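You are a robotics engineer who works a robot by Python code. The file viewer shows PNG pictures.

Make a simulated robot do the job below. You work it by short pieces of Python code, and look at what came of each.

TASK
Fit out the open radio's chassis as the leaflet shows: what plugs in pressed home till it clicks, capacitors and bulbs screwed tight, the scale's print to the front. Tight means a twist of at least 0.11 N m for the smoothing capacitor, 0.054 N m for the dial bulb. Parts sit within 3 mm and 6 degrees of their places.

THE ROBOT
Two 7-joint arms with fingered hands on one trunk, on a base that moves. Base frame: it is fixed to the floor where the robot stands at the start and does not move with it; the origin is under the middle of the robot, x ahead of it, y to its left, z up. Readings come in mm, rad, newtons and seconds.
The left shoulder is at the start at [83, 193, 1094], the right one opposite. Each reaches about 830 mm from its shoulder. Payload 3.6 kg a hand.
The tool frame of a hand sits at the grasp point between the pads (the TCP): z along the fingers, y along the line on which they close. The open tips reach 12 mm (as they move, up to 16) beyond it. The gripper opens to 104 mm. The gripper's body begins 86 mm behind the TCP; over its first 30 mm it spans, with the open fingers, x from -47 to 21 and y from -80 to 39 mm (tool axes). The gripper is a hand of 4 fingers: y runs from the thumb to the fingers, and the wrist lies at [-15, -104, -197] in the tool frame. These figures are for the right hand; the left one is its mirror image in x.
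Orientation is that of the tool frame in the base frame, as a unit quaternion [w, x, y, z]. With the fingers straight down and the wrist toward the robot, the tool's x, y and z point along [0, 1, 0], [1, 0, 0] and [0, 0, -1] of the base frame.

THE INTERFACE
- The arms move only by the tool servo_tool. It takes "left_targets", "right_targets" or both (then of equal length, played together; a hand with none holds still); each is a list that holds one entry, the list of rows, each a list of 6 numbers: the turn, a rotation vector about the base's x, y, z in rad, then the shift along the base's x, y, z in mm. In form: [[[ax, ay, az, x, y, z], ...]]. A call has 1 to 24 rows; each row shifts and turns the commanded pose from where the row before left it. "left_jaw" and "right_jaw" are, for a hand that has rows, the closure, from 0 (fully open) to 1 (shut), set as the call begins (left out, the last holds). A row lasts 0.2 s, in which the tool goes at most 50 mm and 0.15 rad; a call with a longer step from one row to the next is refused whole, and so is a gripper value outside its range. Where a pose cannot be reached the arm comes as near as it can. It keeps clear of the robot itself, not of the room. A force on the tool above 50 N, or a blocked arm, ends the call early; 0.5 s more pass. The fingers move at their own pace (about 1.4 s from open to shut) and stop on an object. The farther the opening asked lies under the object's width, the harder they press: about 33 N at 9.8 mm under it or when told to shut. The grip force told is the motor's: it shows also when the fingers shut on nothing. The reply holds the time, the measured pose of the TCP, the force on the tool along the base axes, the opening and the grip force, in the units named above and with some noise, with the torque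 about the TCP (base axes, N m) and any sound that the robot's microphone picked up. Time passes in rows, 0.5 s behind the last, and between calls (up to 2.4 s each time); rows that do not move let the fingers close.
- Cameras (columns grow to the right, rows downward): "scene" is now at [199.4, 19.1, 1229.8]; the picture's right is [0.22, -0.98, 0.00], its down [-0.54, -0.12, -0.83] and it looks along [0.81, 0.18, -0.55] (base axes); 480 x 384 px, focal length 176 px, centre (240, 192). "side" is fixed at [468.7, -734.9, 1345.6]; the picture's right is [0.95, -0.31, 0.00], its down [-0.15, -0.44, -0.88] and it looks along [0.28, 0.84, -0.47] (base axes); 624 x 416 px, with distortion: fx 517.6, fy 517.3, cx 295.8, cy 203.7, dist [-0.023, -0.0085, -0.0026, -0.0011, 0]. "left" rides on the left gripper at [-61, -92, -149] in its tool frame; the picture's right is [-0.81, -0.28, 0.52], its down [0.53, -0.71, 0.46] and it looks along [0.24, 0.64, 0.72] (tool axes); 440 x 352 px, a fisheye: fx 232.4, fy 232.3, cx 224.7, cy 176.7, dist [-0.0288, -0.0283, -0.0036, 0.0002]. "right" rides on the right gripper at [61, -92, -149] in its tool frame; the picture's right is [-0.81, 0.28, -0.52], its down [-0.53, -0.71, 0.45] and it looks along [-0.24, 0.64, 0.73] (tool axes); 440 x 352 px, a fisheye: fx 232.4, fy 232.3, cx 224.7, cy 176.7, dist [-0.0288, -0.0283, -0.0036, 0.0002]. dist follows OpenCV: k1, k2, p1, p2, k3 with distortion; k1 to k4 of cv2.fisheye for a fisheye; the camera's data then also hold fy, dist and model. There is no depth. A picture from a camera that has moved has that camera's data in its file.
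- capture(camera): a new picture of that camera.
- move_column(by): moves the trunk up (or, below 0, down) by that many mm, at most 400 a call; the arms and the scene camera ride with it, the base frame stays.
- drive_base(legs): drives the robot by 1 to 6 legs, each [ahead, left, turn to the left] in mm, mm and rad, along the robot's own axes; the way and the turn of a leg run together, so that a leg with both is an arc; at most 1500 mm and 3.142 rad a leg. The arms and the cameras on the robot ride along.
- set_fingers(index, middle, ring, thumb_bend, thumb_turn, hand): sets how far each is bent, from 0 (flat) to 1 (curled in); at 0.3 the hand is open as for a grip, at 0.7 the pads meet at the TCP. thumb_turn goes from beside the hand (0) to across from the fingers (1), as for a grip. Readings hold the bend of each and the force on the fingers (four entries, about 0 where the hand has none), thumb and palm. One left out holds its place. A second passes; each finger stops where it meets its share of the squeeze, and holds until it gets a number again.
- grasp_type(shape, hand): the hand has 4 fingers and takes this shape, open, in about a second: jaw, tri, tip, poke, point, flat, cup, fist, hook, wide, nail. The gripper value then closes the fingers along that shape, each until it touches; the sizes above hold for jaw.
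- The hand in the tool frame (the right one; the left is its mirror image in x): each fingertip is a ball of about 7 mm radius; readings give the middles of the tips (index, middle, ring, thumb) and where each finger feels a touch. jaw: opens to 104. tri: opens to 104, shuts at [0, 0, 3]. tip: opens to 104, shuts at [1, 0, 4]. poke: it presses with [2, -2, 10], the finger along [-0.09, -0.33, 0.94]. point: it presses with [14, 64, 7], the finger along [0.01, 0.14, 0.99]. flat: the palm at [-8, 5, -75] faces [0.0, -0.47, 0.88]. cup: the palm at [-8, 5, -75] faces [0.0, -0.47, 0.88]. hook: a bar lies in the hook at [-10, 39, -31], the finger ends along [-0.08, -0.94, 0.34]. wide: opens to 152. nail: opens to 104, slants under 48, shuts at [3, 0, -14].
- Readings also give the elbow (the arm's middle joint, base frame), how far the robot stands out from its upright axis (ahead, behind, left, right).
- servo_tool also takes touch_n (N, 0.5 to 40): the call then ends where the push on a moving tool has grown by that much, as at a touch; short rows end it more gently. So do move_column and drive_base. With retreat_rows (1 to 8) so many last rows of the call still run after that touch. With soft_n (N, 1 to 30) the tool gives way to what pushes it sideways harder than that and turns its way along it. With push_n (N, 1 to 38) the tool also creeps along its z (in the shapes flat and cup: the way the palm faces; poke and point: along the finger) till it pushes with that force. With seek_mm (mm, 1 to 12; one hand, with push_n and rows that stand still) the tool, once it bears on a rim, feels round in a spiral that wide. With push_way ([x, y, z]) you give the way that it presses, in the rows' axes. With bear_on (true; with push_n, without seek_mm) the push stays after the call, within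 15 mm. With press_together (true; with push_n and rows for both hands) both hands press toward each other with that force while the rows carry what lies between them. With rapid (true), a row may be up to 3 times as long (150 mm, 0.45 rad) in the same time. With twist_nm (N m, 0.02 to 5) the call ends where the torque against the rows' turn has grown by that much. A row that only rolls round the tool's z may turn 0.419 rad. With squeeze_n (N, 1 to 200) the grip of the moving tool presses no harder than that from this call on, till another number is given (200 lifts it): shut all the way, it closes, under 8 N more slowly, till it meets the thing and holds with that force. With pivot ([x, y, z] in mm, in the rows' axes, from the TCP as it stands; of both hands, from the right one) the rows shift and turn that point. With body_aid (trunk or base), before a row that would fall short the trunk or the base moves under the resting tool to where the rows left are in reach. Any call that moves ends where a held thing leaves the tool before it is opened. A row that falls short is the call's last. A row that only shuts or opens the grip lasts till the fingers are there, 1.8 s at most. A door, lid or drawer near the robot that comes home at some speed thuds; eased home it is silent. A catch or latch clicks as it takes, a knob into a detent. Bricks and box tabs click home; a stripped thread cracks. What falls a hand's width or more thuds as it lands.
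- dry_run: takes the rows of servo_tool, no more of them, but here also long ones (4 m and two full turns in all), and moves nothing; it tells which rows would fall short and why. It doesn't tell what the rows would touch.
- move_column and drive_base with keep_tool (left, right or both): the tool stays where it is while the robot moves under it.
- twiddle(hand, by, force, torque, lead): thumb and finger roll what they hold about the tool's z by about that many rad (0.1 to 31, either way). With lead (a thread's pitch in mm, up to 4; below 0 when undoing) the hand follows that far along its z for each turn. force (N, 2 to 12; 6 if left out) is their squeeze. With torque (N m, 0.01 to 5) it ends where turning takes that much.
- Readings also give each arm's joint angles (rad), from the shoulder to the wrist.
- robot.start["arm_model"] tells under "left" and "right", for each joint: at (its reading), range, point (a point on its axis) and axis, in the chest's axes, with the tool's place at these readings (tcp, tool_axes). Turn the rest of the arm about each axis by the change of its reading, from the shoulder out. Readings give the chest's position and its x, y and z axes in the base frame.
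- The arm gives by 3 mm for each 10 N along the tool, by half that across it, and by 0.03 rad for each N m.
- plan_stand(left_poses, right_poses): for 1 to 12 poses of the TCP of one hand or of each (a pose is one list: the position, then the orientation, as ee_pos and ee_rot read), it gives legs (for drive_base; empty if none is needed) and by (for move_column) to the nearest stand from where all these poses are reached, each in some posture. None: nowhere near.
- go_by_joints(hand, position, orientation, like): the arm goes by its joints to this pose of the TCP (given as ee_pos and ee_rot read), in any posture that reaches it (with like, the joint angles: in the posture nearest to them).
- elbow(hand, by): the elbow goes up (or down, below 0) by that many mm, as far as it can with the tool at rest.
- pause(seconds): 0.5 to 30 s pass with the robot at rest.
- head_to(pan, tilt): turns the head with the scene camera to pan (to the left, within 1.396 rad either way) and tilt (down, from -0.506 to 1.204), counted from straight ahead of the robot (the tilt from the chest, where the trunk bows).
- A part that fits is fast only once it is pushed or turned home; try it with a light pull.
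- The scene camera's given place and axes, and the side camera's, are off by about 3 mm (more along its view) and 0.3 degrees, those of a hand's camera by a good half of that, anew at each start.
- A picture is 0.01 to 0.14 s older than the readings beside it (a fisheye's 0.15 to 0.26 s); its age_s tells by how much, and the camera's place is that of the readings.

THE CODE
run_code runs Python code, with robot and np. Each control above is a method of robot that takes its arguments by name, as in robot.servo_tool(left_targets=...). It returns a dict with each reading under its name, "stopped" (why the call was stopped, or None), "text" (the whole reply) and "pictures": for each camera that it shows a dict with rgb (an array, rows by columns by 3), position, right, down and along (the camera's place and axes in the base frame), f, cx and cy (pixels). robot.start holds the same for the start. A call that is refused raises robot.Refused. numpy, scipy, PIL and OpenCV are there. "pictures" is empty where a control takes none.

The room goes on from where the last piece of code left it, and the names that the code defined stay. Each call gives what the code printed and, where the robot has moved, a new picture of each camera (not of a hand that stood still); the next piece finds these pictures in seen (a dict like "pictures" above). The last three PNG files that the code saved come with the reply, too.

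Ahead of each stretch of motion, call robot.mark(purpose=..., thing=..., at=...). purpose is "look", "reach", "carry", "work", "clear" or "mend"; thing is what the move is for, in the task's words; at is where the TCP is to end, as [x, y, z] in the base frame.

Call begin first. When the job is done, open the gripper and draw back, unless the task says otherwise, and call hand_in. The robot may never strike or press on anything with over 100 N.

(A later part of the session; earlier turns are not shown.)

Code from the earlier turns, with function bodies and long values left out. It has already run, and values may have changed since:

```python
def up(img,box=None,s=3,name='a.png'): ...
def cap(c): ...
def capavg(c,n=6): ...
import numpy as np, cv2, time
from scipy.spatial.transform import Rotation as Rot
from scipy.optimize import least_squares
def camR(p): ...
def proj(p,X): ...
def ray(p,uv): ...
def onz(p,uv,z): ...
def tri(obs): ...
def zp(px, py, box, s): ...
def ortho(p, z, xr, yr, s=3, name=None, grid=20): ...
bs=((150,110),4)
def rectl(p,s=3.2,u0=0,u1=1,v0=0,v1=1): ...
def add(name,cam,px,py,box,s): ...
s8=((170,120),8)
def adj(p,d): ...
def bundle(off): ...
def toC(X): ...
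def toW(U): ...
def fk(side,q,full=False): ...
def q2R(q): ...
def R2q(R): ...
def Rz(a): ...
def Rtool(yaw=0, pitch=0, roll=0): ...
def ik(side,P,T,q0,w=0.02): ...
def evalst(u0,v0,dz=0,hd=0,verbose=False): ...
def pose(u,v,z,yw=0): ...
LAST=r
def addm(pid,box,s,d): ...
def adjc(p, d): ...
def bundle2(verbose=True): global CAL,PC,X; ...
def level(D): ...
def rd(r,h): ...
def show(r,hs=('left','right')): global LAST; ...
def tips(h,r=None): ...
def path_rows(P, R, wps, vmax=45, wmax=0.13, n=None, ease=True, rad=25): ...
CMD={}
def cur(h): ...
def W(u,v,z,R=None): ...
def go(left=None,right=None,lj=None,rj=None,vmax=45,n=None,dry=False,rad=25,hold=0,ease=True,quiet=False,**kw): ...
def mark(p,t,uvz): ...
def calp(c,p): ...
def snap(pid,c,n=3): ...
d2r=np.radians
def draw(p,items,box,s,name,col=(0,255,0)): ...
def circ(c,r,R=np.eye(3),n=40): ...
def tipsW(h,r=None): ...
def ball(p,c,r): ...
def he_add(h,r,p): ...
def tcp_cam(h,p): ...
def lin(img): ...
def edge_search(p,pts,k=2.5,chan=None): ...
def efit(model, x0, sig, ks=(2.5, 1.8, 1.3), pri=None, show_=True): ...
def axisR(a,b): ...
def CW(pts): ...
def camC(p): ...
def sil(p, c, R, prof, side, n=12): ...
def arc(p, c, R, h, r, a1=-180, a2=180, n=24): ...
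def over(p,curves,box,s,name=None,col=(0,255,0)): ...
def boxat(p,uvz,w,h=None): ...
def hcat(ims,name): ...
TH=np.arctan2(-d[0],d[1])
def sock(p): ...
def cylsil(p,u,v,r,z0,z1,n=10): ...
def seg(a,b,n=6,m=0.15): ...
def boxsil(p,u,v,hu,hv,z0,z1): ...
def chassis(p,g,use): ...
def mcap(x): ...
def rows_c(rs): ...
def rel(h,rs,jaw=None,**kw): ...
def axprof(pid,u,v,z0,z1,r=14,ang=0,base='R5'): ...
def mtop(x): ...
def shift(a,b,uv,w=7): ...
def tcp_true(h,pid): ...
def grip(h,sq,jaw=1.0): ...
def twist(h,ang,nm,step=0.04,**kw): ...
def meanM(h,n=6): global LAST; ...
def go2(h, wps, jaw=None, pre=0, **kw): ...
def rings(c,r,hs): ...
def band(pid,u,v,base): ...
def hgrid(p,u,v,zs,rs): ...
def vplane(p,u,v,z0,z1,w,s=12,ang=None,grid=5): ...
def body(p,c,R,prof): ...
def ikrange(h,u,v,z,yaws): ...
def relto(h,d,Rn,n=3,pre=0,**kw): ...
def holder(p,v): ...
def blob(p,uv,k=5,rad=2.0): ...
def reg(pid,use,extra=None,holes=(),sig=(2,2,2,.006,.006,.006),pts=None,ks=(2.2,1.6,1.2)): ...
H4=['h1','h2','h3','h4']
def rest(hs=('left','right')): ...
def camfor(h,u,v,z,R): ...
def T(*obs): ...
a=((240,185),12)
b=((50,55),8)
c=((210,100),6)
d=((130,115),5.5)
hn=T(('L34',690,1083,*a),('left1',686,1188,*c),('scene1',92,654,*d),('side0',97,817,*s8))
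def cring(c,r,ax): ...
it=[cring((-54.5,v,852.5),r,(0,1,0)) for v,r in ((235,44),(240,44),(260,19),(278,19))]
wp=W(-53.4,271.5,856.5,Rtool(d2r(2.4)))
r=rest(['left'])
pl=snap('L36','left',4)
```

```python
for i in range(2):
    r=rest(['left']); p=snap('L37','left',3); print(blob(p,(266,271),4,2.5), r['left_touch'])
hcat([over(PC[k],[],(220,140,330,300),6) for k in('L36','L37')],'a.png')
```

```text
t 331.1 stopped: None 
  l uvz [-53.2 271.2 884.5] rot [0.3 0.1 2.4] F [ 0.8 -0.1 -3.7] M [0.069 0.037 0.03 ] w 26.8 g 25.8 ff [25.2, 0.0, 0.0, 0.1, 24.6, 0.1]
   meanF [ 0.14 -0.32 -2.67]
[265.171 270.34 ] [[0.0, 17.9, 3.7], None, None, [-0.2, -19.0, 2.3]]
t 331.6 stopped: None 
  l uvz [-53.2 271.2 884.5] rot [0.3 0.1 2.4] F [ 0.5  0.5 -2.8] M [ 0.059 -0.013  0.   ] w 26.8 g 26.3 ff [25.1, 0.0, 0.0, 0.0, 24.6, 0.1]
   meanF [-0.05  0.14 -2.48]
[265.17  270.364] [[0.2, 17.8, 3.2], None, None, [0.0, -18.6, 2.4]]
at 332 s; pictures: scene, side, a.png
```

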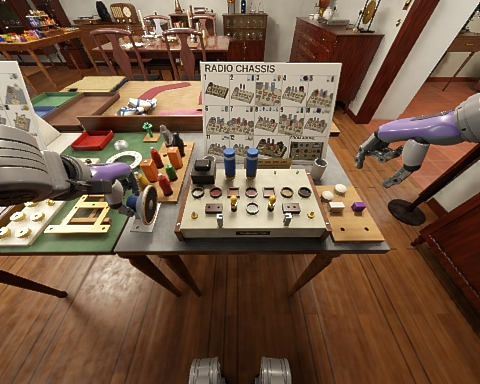

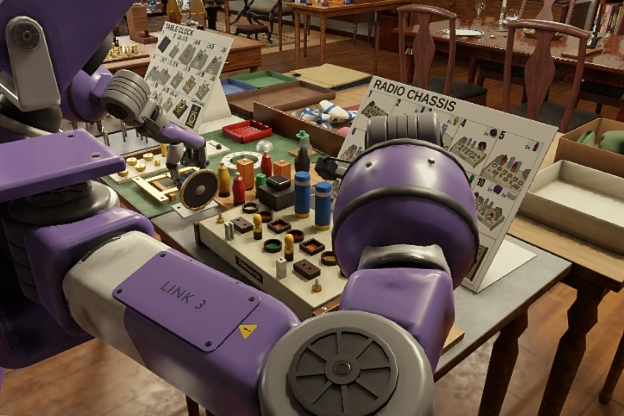

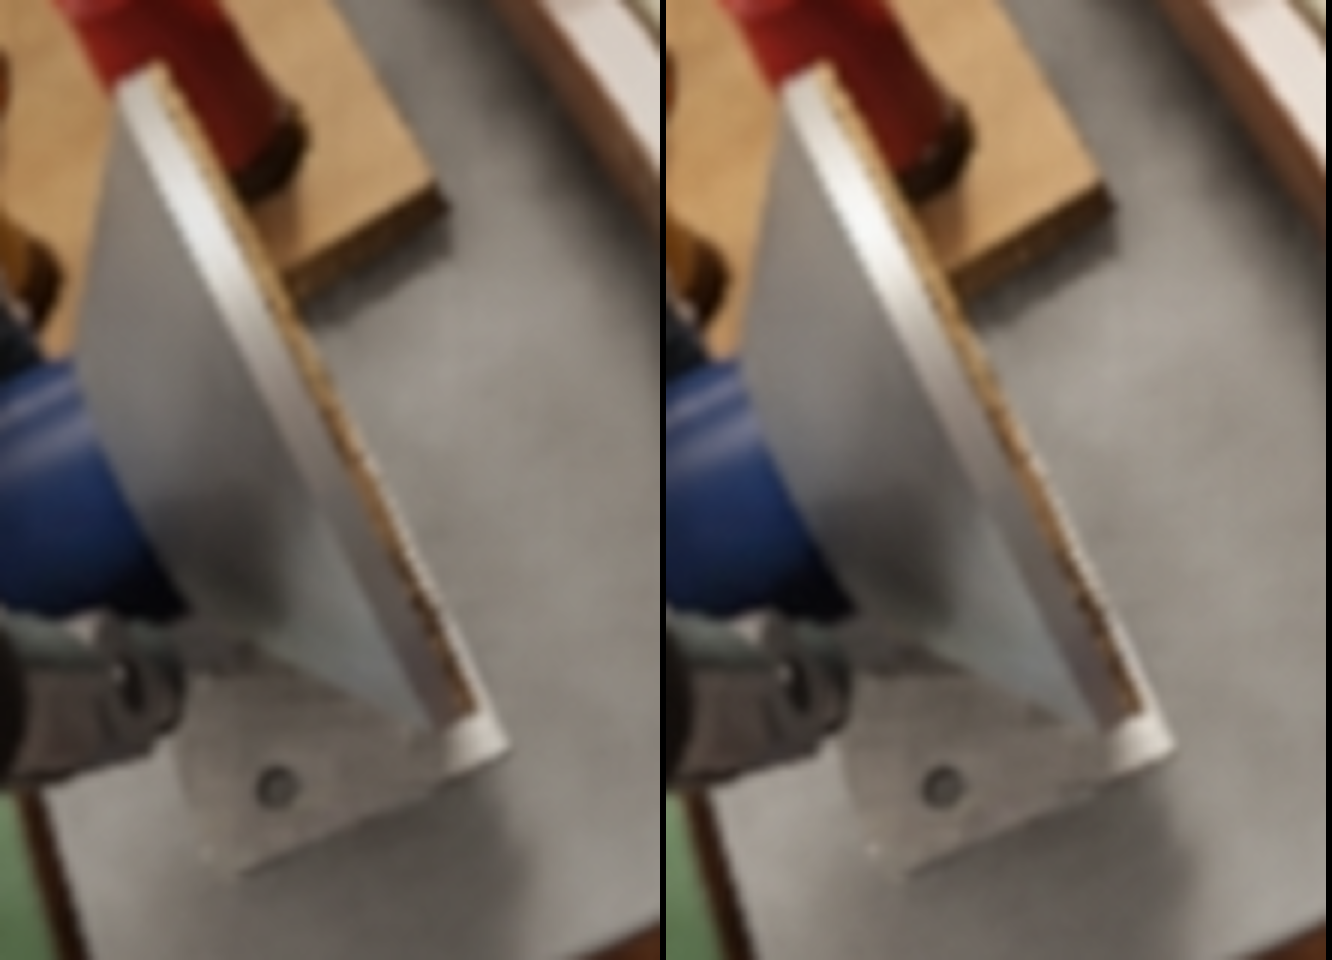

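```python
def lean(R,au=0,av=0): return Rot.from_rotvec(Rz(TH)@np.array([au,av,0])).as_matrix()@R
CMD['left']=(toW([-53.2,271.2,884.5]),Rtool(d2r(2.4)))
Rf=lean(Rtool(d2r(-90)),0,d2r(7.3))
wp1=[W(-50,271,1000),W(0,120,1020,lean(Rtool(d2r(-35)),d2r(-3),d2r(2))),W(81.8,-104.9,1015,Rf),W(81.8,-104.9,934)]
go2('left',wp1,vmax=30,wmax=0.12,rad=25,dry=True)
mark('carry','loudspeaker',(81.8,-104.9,934))
r=go2('left',wp1,vmax=30,wmax=0.12,rad=25,squeeze_n=32)
r=rest(['left']); tips('left'); print(r['left_touch'])
pl=snap('L38','left',4); pr=snap('R38','right'); ps=snap('S38','scene',4); pd=snap('D38','side')
up(pl['rgb'],(200,130,360,320),7,'a.png'); up(pr['rgb'],(130,40,260,180),9,'b.png'); up(ps['rgb'],(245,135,325,200),14,'c.png')
```

```text
22 rows; ['every row is in reach', 'left fingertips at the last pose, as now bent (base frame): [[836.0, -70.0, 932.0], [843.0, -42.0, 992.0], [858.0, -34.0, 997.0], [820.0, -28.0, 932.0]]']
t 336.4 stopped: None left joints allow a turn about the tool's z of: [0.175, -2.269]
  l uvz [  83.1 -104.   935. ] rot [ -5.7   5.4 -90. ] F [-0.3  0.  -3.2] M [-0.005 -0.041 -0.02 ] w 25.0 g 32.1 ff [29.6, 0.1, 0.0, 0.1, 29.1, 0.0]
t 336.9 stopped: None 
  l uvz [  83.  -104.3  935.4] rot [ -5.7   5.4 -90. ] F [-0.3 -0.1 -2.9] M [-0.028 -0.043  0.01 ] w 25.0 g 32.0 ff [29.6, 0.0, 0.0, 0.0, 29.1, 0.1]
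   meanF [ 0.17 -0.13 -3.06]
  tips [[1.0, 22.6, 4.4], [8.8, -3.0, -58.4], [24.8, -3.5, -64.8], [1.4, -21.7, 1.9]] bend [0.58, 1.0, 1.0, 0.58, 1.0] q [2.096, -0.01, -1.262, 0.85, 1.838, -1.347, -0.709] elbow [ -90.  192. 1080.]
[[0.1, 18.8, 2.9], None, None, [0.2, -17.0, 1.1]]
at 337 s; pictures: scene, left, side, a.png, b.png, c.png
```

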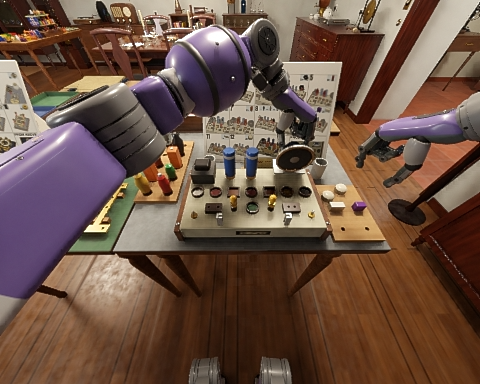

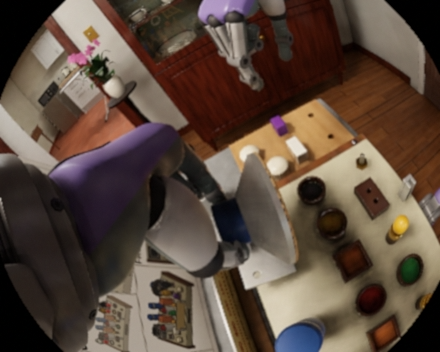

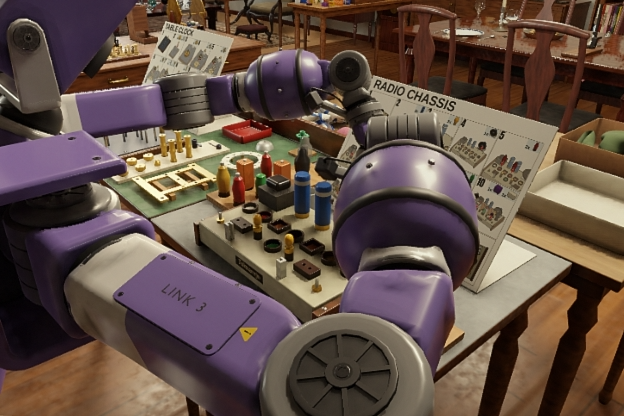

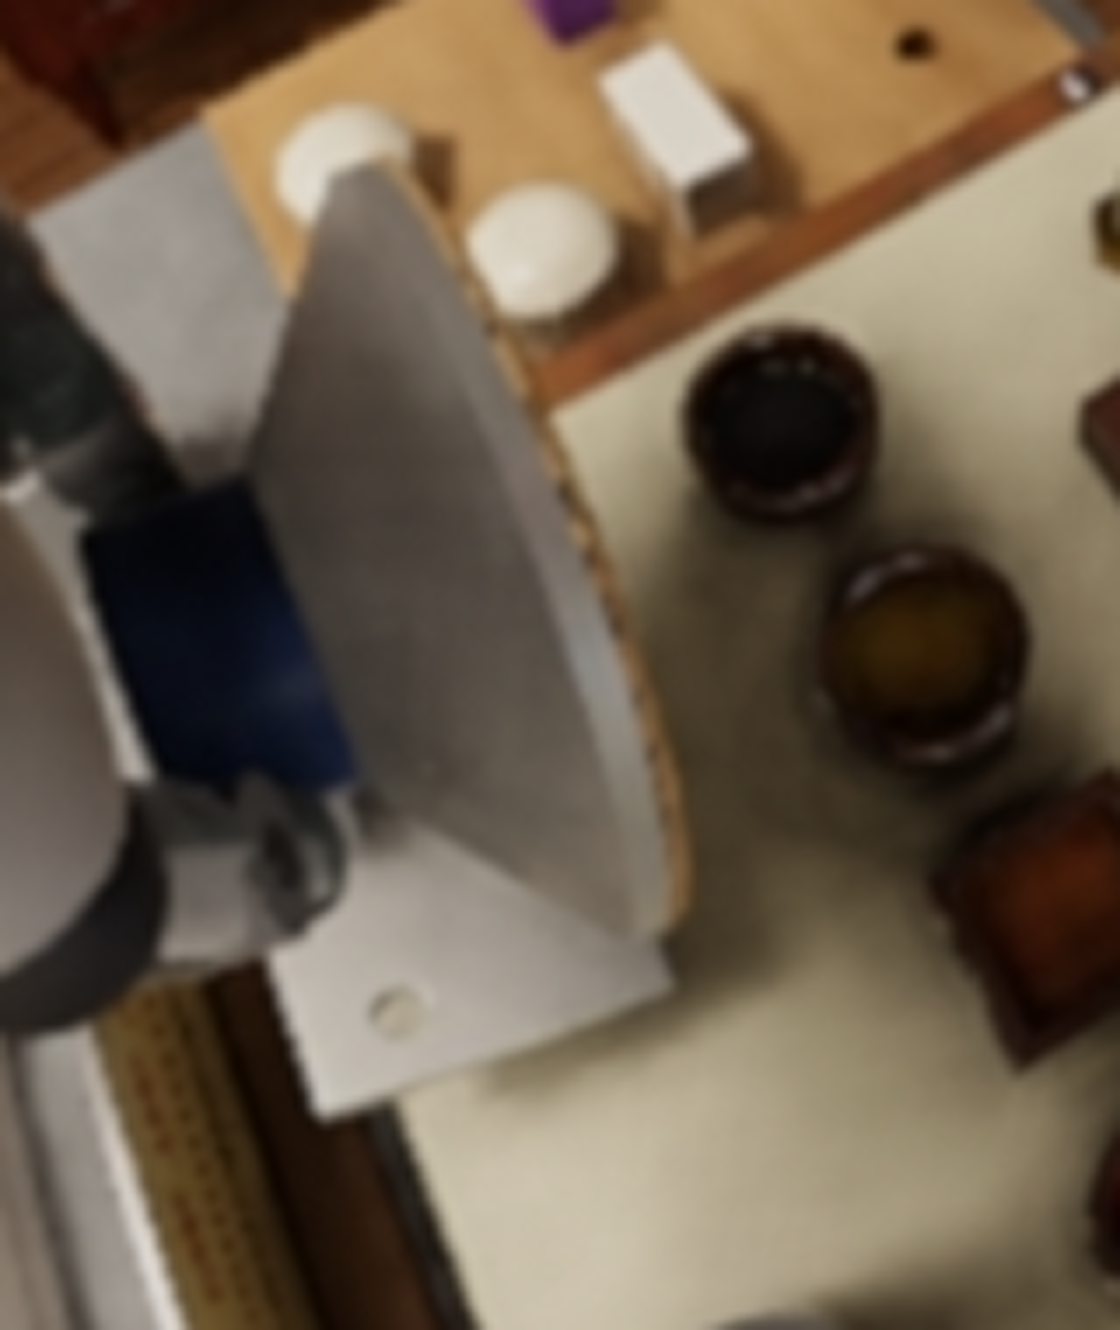

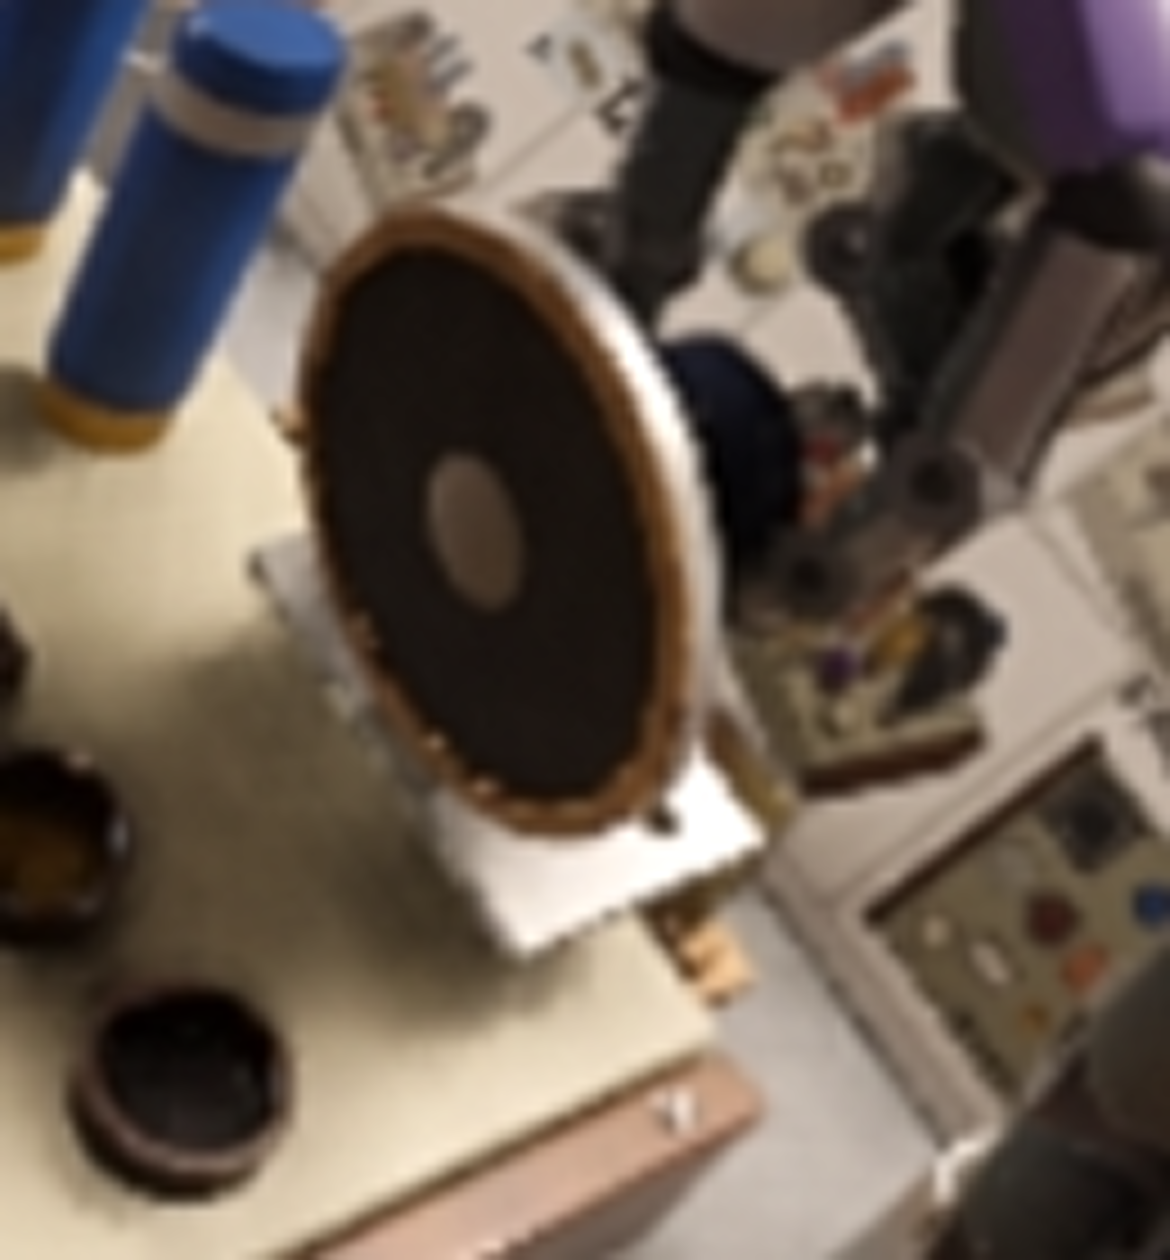

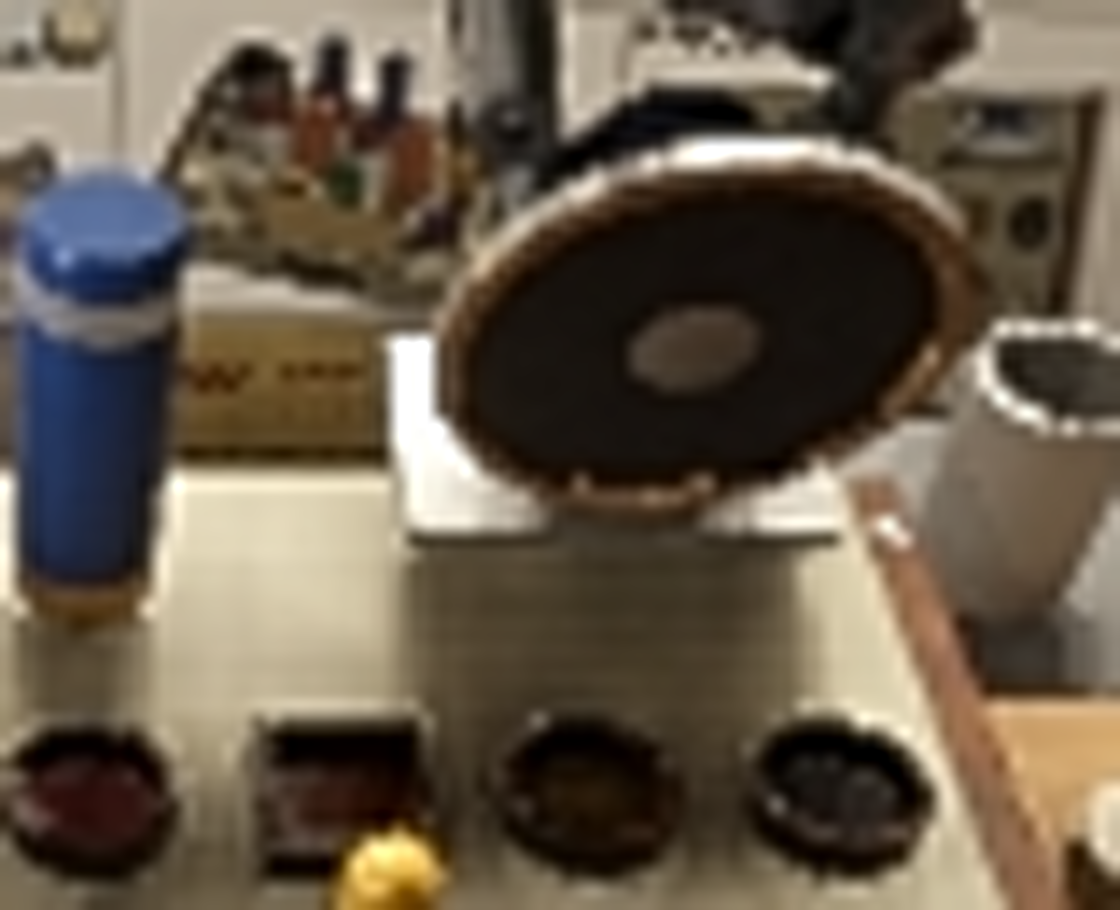

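```python
pl=reg('L38',['vB','vY','if2','vR2','vG'],holes=['h3','h4']); pr=reg('R38',['vG','vR1','vW','vR2','if2','vY','vB'],holes=H4); ps=reg('S38',['vW','vR1','if1','vG','vR2','vB','vY'],holes=H4)
SP=dict(nb=(13.5,42,0),nf=(-33.8,42,0),ff=(-33.8,-42,0),fb=(13.5,-42,0),hn=(0,32,0),hf=(0,-32,0),dc=(-31,0,50.3))
def posefit(model,obs,x0):
    def res(x):
        R=Rot.from_rotvec(x[3:]).as_matrix()
        return np.concatenate([proj(PC[p],toW(x[:3]+R@model[k]))[0]-uv for p,k,uv in obs])
    r=least_squares(res,x0,loss='soft_l1',f_scale=0.5); print('pose',r.x[:3].round(1),np.degrees(r.x[3:]).round(1),'res',r.fun.round(1)); return r.x
a=((200,130),7); b=((130,40),9); c=((245,135),14)
obs=[('L38','nb',zp(322,1117,*a)),('L38','nf',zp(673,988,*a)),('L38','hn',zp(399,1011,*a)),('R38','nf',zp(252,555,*b)),('R38','ff',zp(523,953,*b)),('R38','fb',zp(763,838,*b)),('R38','hf',zp(661,818,*b)),('R38','dc',zp(476,532,*b)),('S38','nb',zp(388,338,*c)),('S38','nf',zp(408,532,*c)),('S38','ff',zp(840,530,*c)),('S38','dc',zp(695,350,*c))]
xs=posefit(SP,obs,np.array([85,-104,880,0,-.2,0.])); print(tcp_true('left','L38'))
# the pins, from the clear views
print(toC(tri([(PC['R34'],zp(401,546,(120,40),8)),(PC['side0'],zp(816,499,*bs)),(PC['right1'],zp(439,881,(0,20),4))])[0]))
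hcat([vplane(PC[k],76.7,v,845,875,10,14) for k in('R34','side0','L12') for v in (-72,-136.4)],'a.png')
```

```text
reg L38 [-0.57 -0.22  0.86 -0.16 -0.02  0.07] holes [ 0.1 -0.7 -0.2 -0.7]
reg R38 [ 0.84  2.98  2.21 -0.35  0.22 -0.22] holes [0.  0.4 0.3 0.3 0.  0.1 0.2 0.2]
reg S38 [ 0.53  0.21  1.47 -0.06  0.06 -0.1 ] holes [ 0.2  0.4  0.   0.   0.  -0.  -0.  -0.1]
pose [  85.  -104.9  885.5] [  0.8 -11.7  -0.6] res [ 0.1  0.1 -0.3 -0.6 -0.   0.5 -0.3 -0.4  0.2  0.2  0.1  0.2  0.3  0.4 -0.4 -0.3 -0.2 -0.1 -0.2 -0.2  0.1  0.4  0.1  0. ]
(array([  81.337, -106.31 ,  934.248]), array([ -5.797,   5.257, -89.945]))
[ 76.654 -71.208 865.661]
at 337 s; pictures: a.png
```

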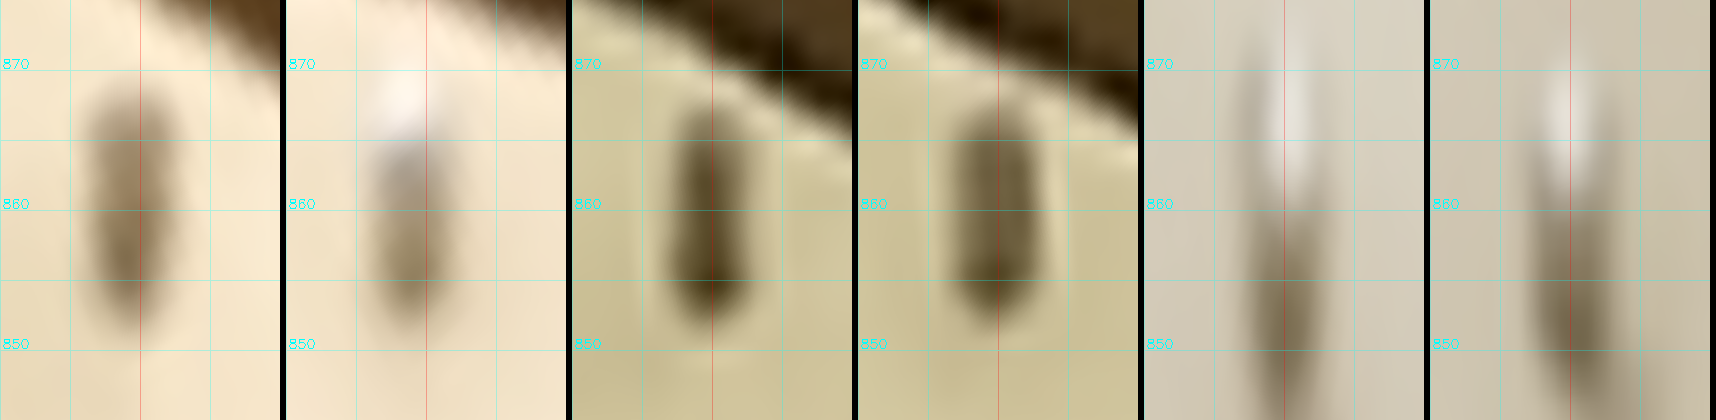

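```python
def pivot_for(h,uvz,pid=None):
    P=tcp_true(h,pid)[0] if pid else toC(rd(LAST,h)[0]); return [float(a) for a in Rz(TH)@(np.array(uvz,float)-P)]
def spread(rv,d,w=(1,2,2,2,1)):
    w=np.array(w,float)/sum(w); return [tuple(np.array(rv)*x)+tuple(np.array(d)*x) for x in w]
pv=pivot_for('left',xs[:3],'L38'); rws=spread(-xs[3:],np.array([76.7,-104.2,873])-xs[:3],(1,2,2,2,2,1))
print(robot.dry_run(left_targets=[rows_c(rws)])['text'][:200])
mark('carry','loudspeaker',(82,-105,921))
r=rel('left',rws,pivot=pv)
r=rest(['left']); tips('left'); print(r['left_touch'])
pl=snap('L39','left',4); pr=snap('R39','right'); ps=snap('S39','scene',4)
up(pl['rgb'],(200,130,360,320),7,'a.png'); up(pr['rgb'],(130,40,260,180),9,'b.png'); up(ps['rgb'],(245,135,325,200),14,'c.png')
```

```text
every row is in reach
left fingertips at the last pose, as now bent (base frame): [[829.0, -74.0, 919.0], [845.0, -40.0, 976.0], [861.0, -31.0, 977.0], [813.0, -33.0, 921.0]]
t 338.6 stopped: None left joints allow a turn about the tool's z of: [0.0, 0.0]
  l uvz [  83.2 -103.5  923.4] rot [-15.5  13.8 -88.4] F [ 0.5  1.  -3. ] M [-0.005 -0.041  0.   ] w 25.0 g 32.7 ff [29.3, 0.0, 0.1, 0.0, 28.9, 0.0]
t 339.1 stopped: None 
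  l uvz [  83.2 -103.5  923. ] rot [-15.4  13.9 -88.4] F [ 0.1 -0.3 -2. ] M [ 0.009 -0.058  0.01 ] w 25.0 g 31.7 ff [28.9, 0.0, 0.1, 0.0, 28.7, 0.0]
   meanF [-0.45  0.09 -2.33]
  tips [[1.0, 22.6, 4.4], [8.8, -3.0, -58.4], [24.8, -3.5, -64.8], [1.4, -21.7, 1.9]] bend [0.58, 1.0, 1.0, 0.58, 1.0] q [2.152, -0.276, -1.269, 0.195, 1.998, -1.557, -0.967] elbow [-112.  110. 1095.]
[[-0.8, 18.4, 2.8], None, None, [-0.2, -18.7, 1.9]]
at 339 s; pictures: scene, left, side, a.png, b.png, c.png
```

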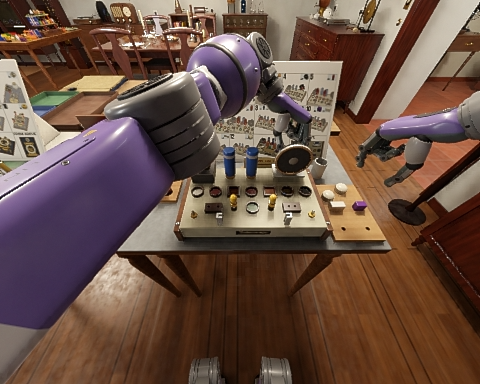

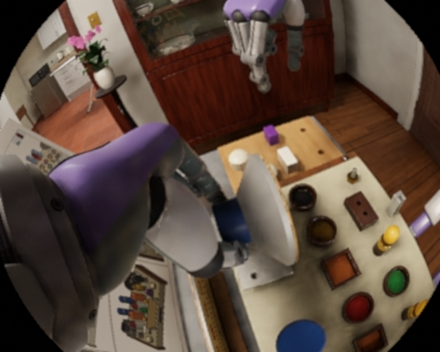

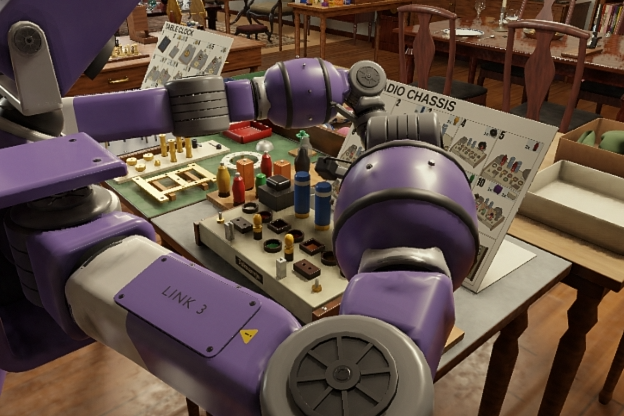

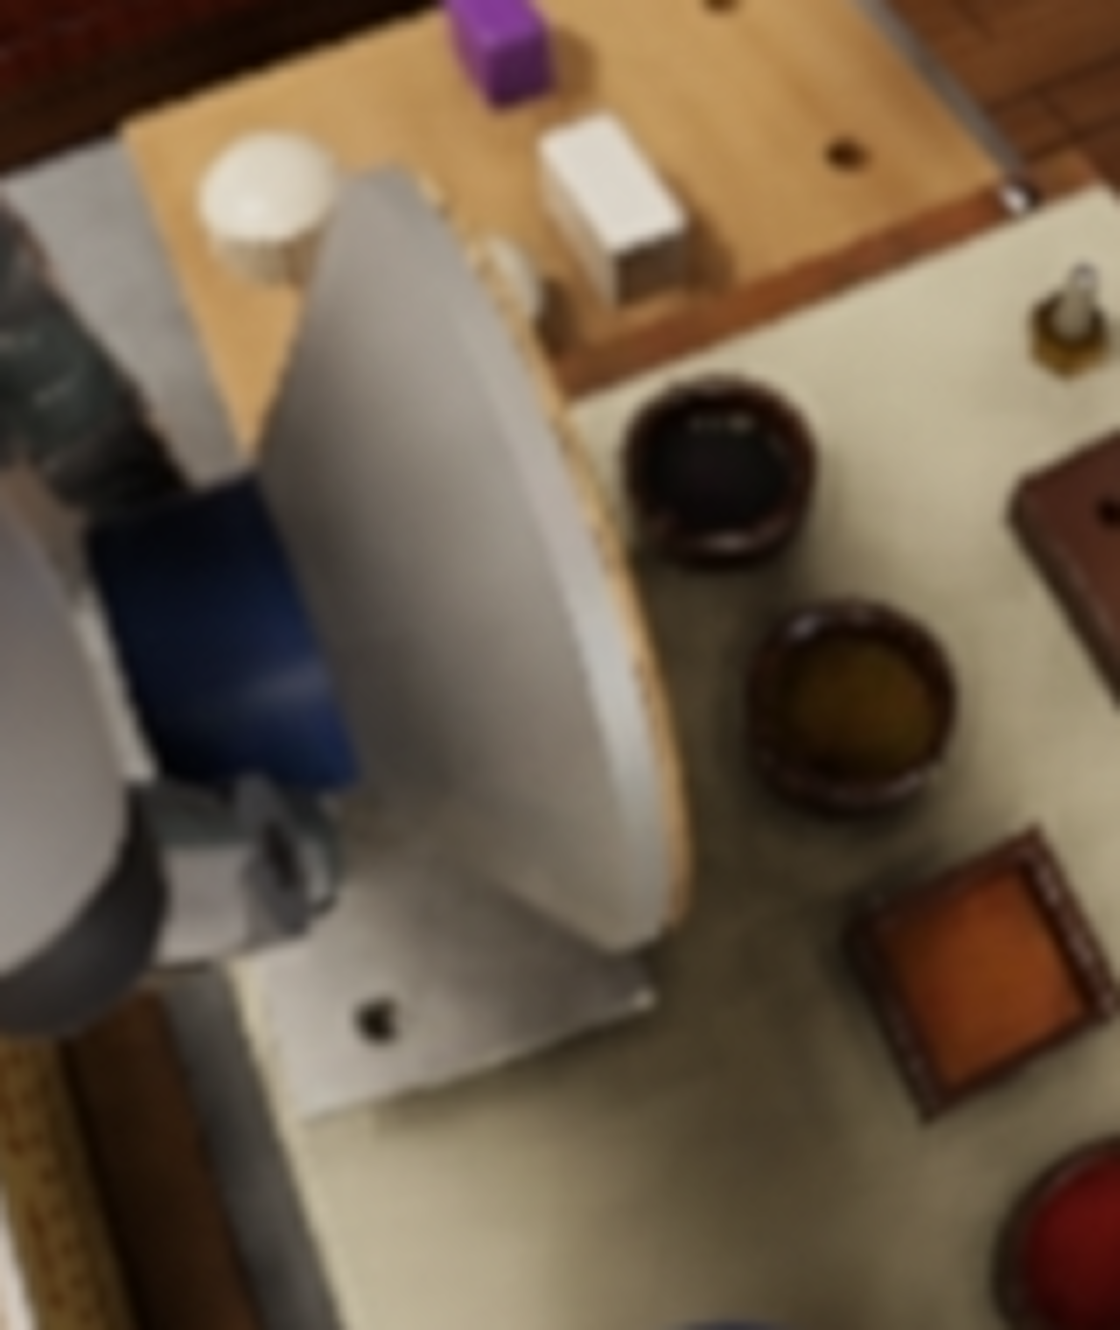

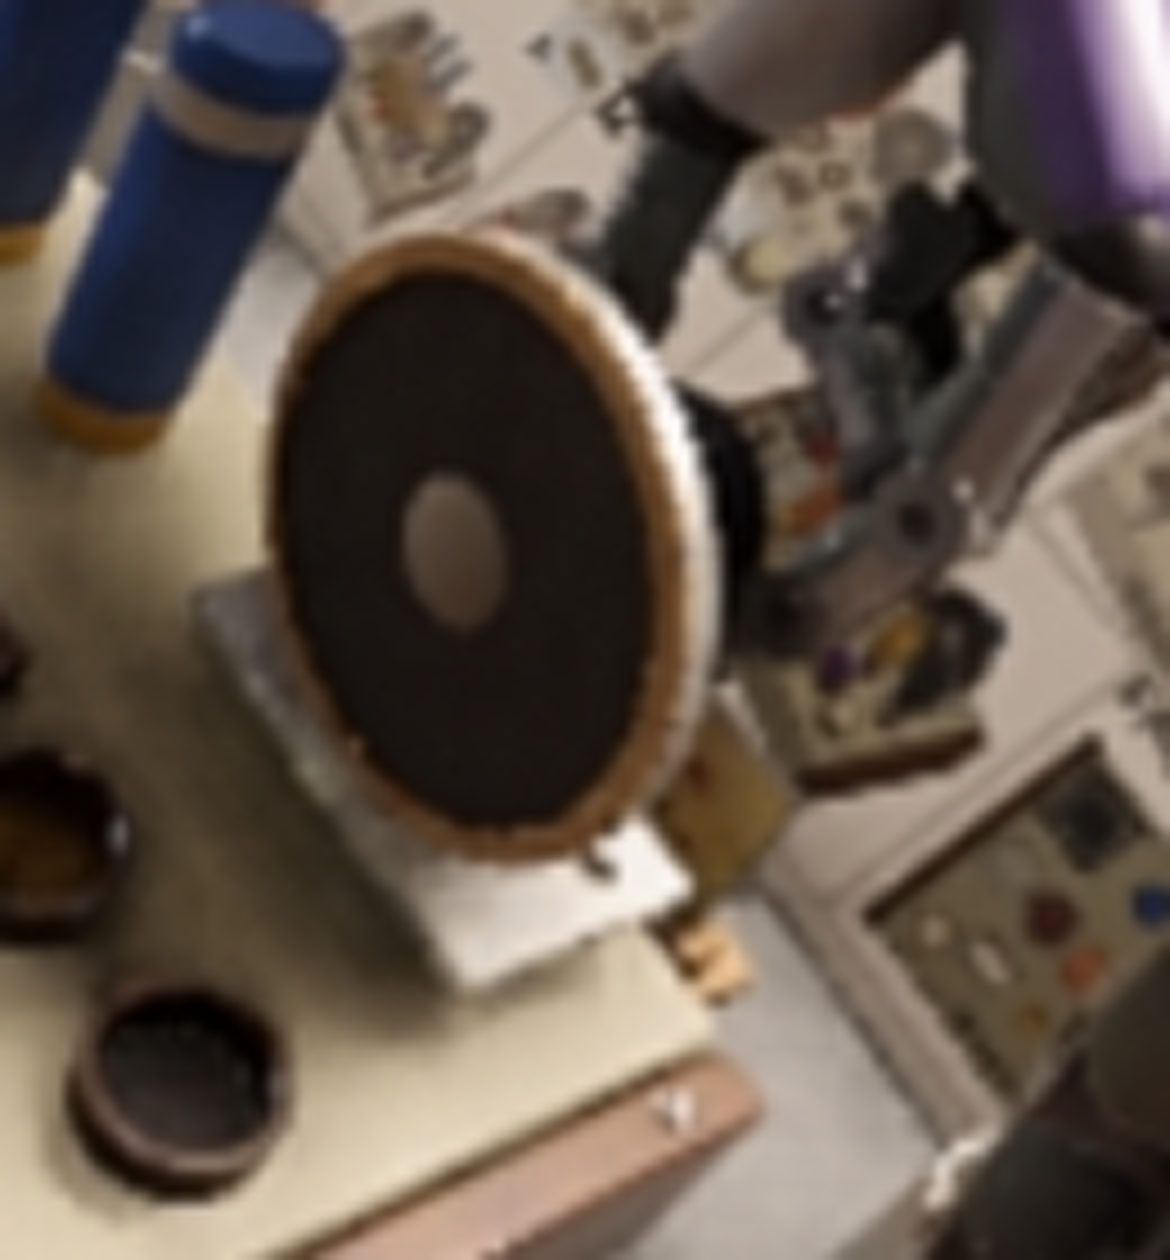

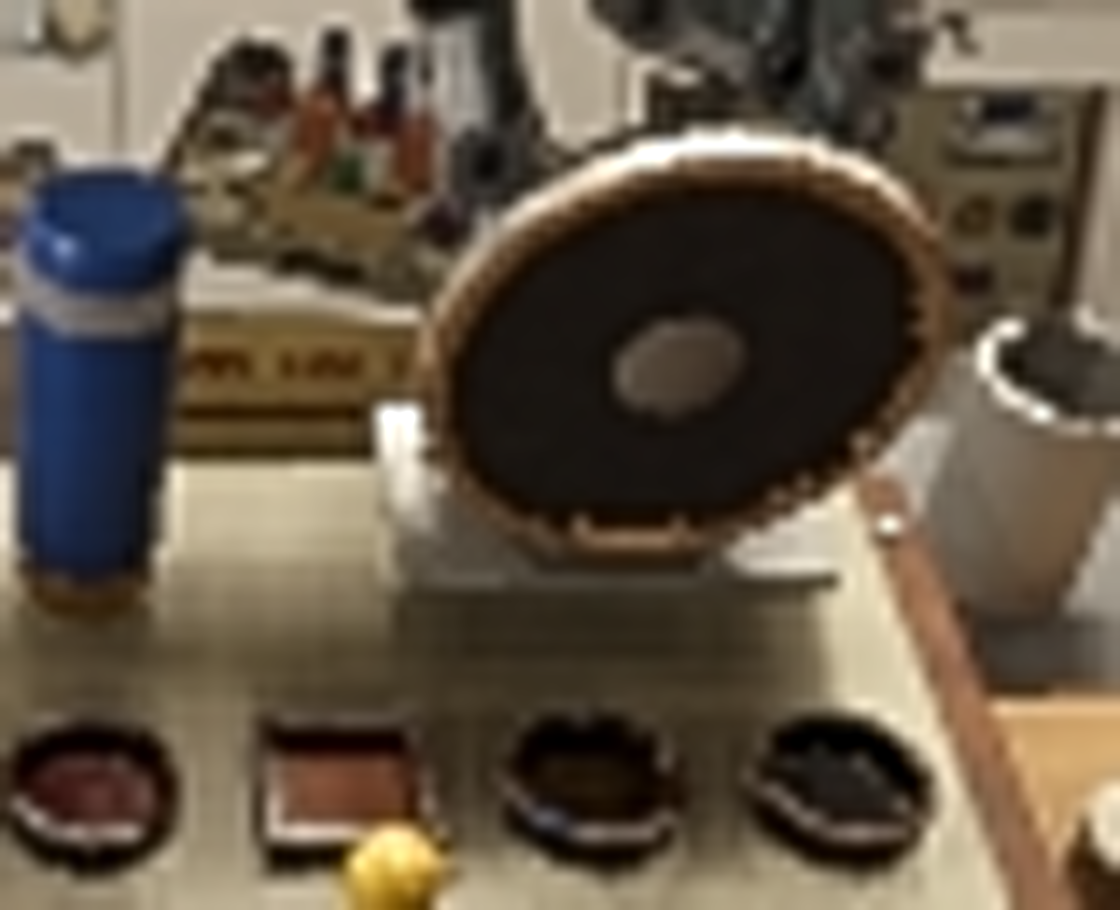

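```python
pl=reg('L39',['vB','vY','if2','vR2','vG'],holes=['h3','h4']); pr=reg('R39',['vG','vR1','vW','vR2','if2','vY','vB'],holes=H4); ps=reg('S39',['vW','vR1','if1','vG','vR2','vB','vY'],holes=H4)
obs=[('L39','nb',zp(303,1121,*a)),('L39','nf',zp(656,1002,*a)),('L39','hn',zp(379,1020,*a)),('R39','nf',zp(200,592,*b)),('R39','ff',zp(464,991,*b)),('R39','fb',zp(695,888,*b)),('R39','hf',zp(598,863,*b)),('R39','dc',zp(455,551,*b)),('S39','nb',zp(376,405,*c)),('S39','nf',zp(398,578,*c)),('S39','ff',zp(836,575,*c)),('S39','dc',zp(678,367,*c))]
xs=posefit(SP,obs,np.array([77,-104,873,0,0,0.])); print(tcp_true('left','L39'))
R=Rot.from_rotvec(xs[3:]).as_matrix(); print([(xs[:3]+R@SP[k]).round(1) for k in('hn','hf')])
it=[circ(toW([76.7,v,z]),2.5) for v in(-72,-136.4) for z in (865.5,xs[2])]
hcat([draw(pl,it+[circ(toW([0,-92,864]),16),circ(toW([0,-138,864]),16)],(230,180,350,300),7,None),draw(pr,it,(150,90,220,160),12,None)],'a.png')
```

```text
reg L39 [-0.78  0.88  2.05 -0.29  0.23  0.1 ] holes [-0.1 -0.7  0.1 -0.7]
reg R39 [ 0.49  3.18  1.96 -0.39  0.12 -0.2 ] holes [0.  0.4 0.4 0.3 0.1 0.  0.2 0.2]
reg S39 [-0.04 -0.06  1.19 -0.03  0.03 -0.12] holes [ 0.1  0.2  0.1  0.1  0.2  0.2 -3.9 -5.4]
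pose [  78.5 -103.3  873.9] [ 0.1 -3.2 -0.2] res [-0.2  0.2 -0.5 -0.7  0.1  0.2 -0.7 -0.7  0.6 -0.6 -0.2  0.2 -0.   0.4 -0.7 -0.1 -0.1  0.1  0.3 -0.1  0.2  0.2  0.2  0.2]
(array([  82.456, -104.277,  921.338]), array([-15.674,  13.678, -88.396]))
[array([ 78.6, -71.3, 873.9]), array([  78.4, -135.3,  873.8])]
at 339 s; pictures: a.png
```

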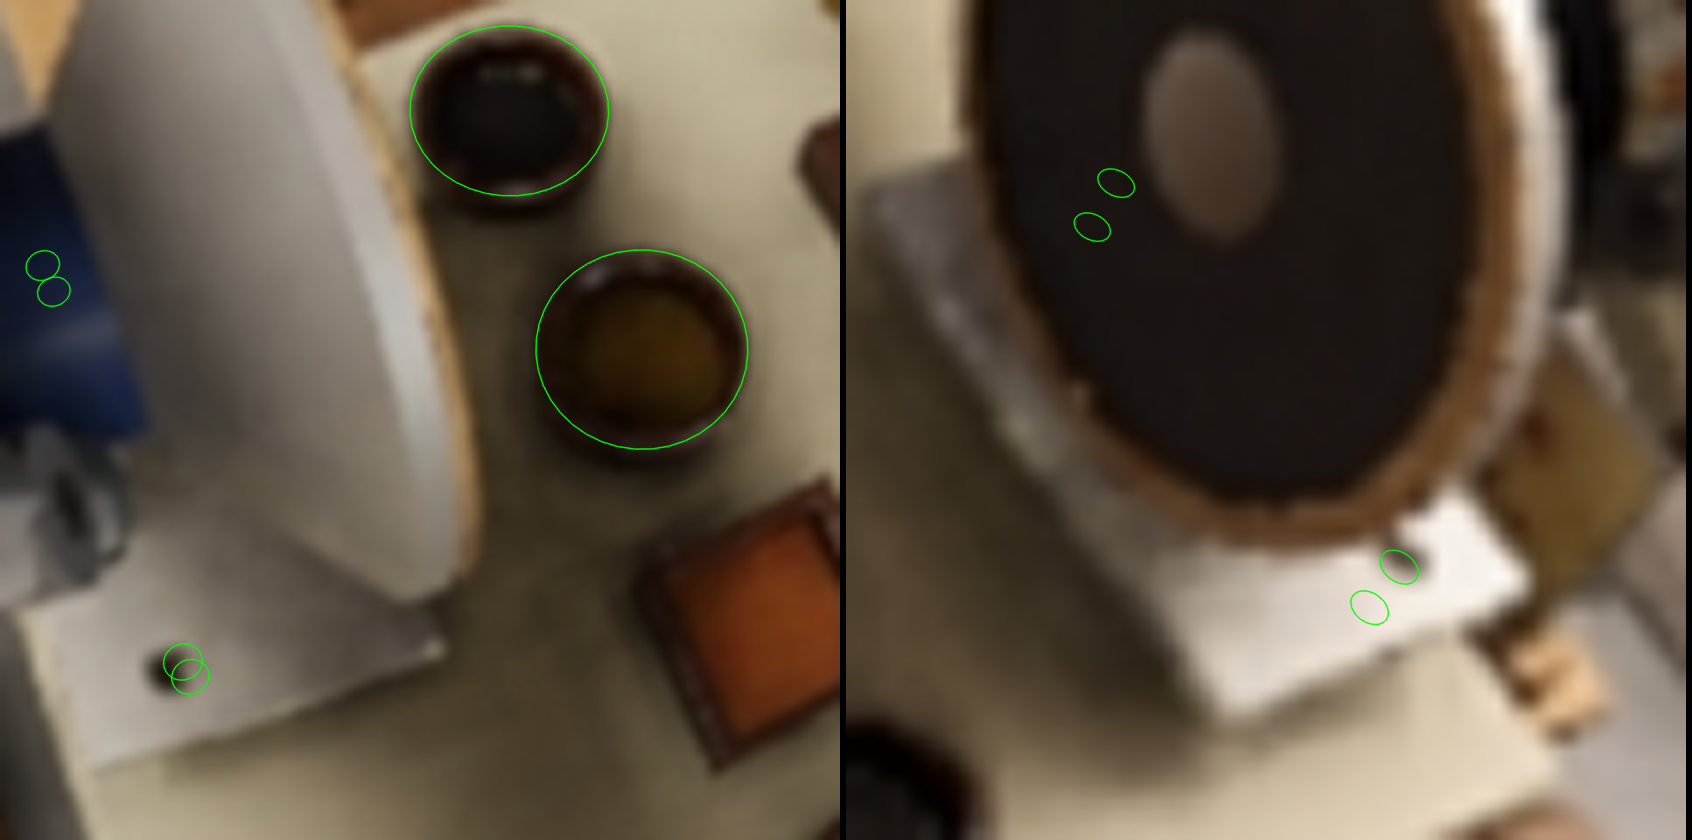

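```python
mark('carry','loudspeaker',(81.6,-104.4,905))
r=rel('left',[(-.9,-.5,-1),(-.7,-.4,-1)]+[(0,0,-1.5)]*13,touch_n=3.5)
r=rest(['left']); tips('left'); print(r['left_touch'])
pl=snap('L40','left',4); pr=snap('R40','right'); ps=snap('S40','scene',4)
up(pl['rgb'],(200,130,360,320),7,'a.png'); up(pr['rgb'],(130,40,260,180),9,'b.png')
```

```text
t 342.2 stopped: stopped in row 13 (left hand): the force on the tool changed by as much as was asked; the commanded pose now lies on the row's line, as far along as the tool got left joints allow a turn about the tool's z of: [0.0, -1.92] | stopped in row 13 (left hand): the force on the tool changed by as much as was asked; the commanded pose now lies on the row's line, as far along as the tool got
  l uvz [  81.6 -104.4  907.9] rot [-15.6  13.9 -88.7] F [-0.3  0.  -1.7] M [-0.024 -0.033 -0.02 ] w 25.6 g 31.9 ff [28.4, 0.1, 0.0, 0.0, 28.6, 0.0]
t 342.7 stopped: None 
  l uvz [  82.4 -104.1  909.5] rot [-15.5  14.  -88.8] F [ 0.8  0.2 -1.3] M [-0.05  -0.045 -0.01 ] w 25.6 g 32.2 ff [27.9, 0.0, 0.0, 0.0, 28.7, 0.0]
   meanF [ 0.09  0.33 -1.86]
  tips [[-0.8, 21.1, 4.5], [8.8, -3.0, -58.4], [24.8, -3.5, -64.8], [-0.1, -21.9, 2.9]] bend [0.59, 1.0, 1.0, 0.58, 1.0] q [2.126, -0.236, -1.363, 0.281, 2.079, -1.511, -0.946] elbow [-105.  122. 1088.]
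[[-0.8, 18.1, 2.9], None, None, [0.5, -17.7, 1.1]]
at 343 s; pictures: scene, left, side, a.png, b.png
```

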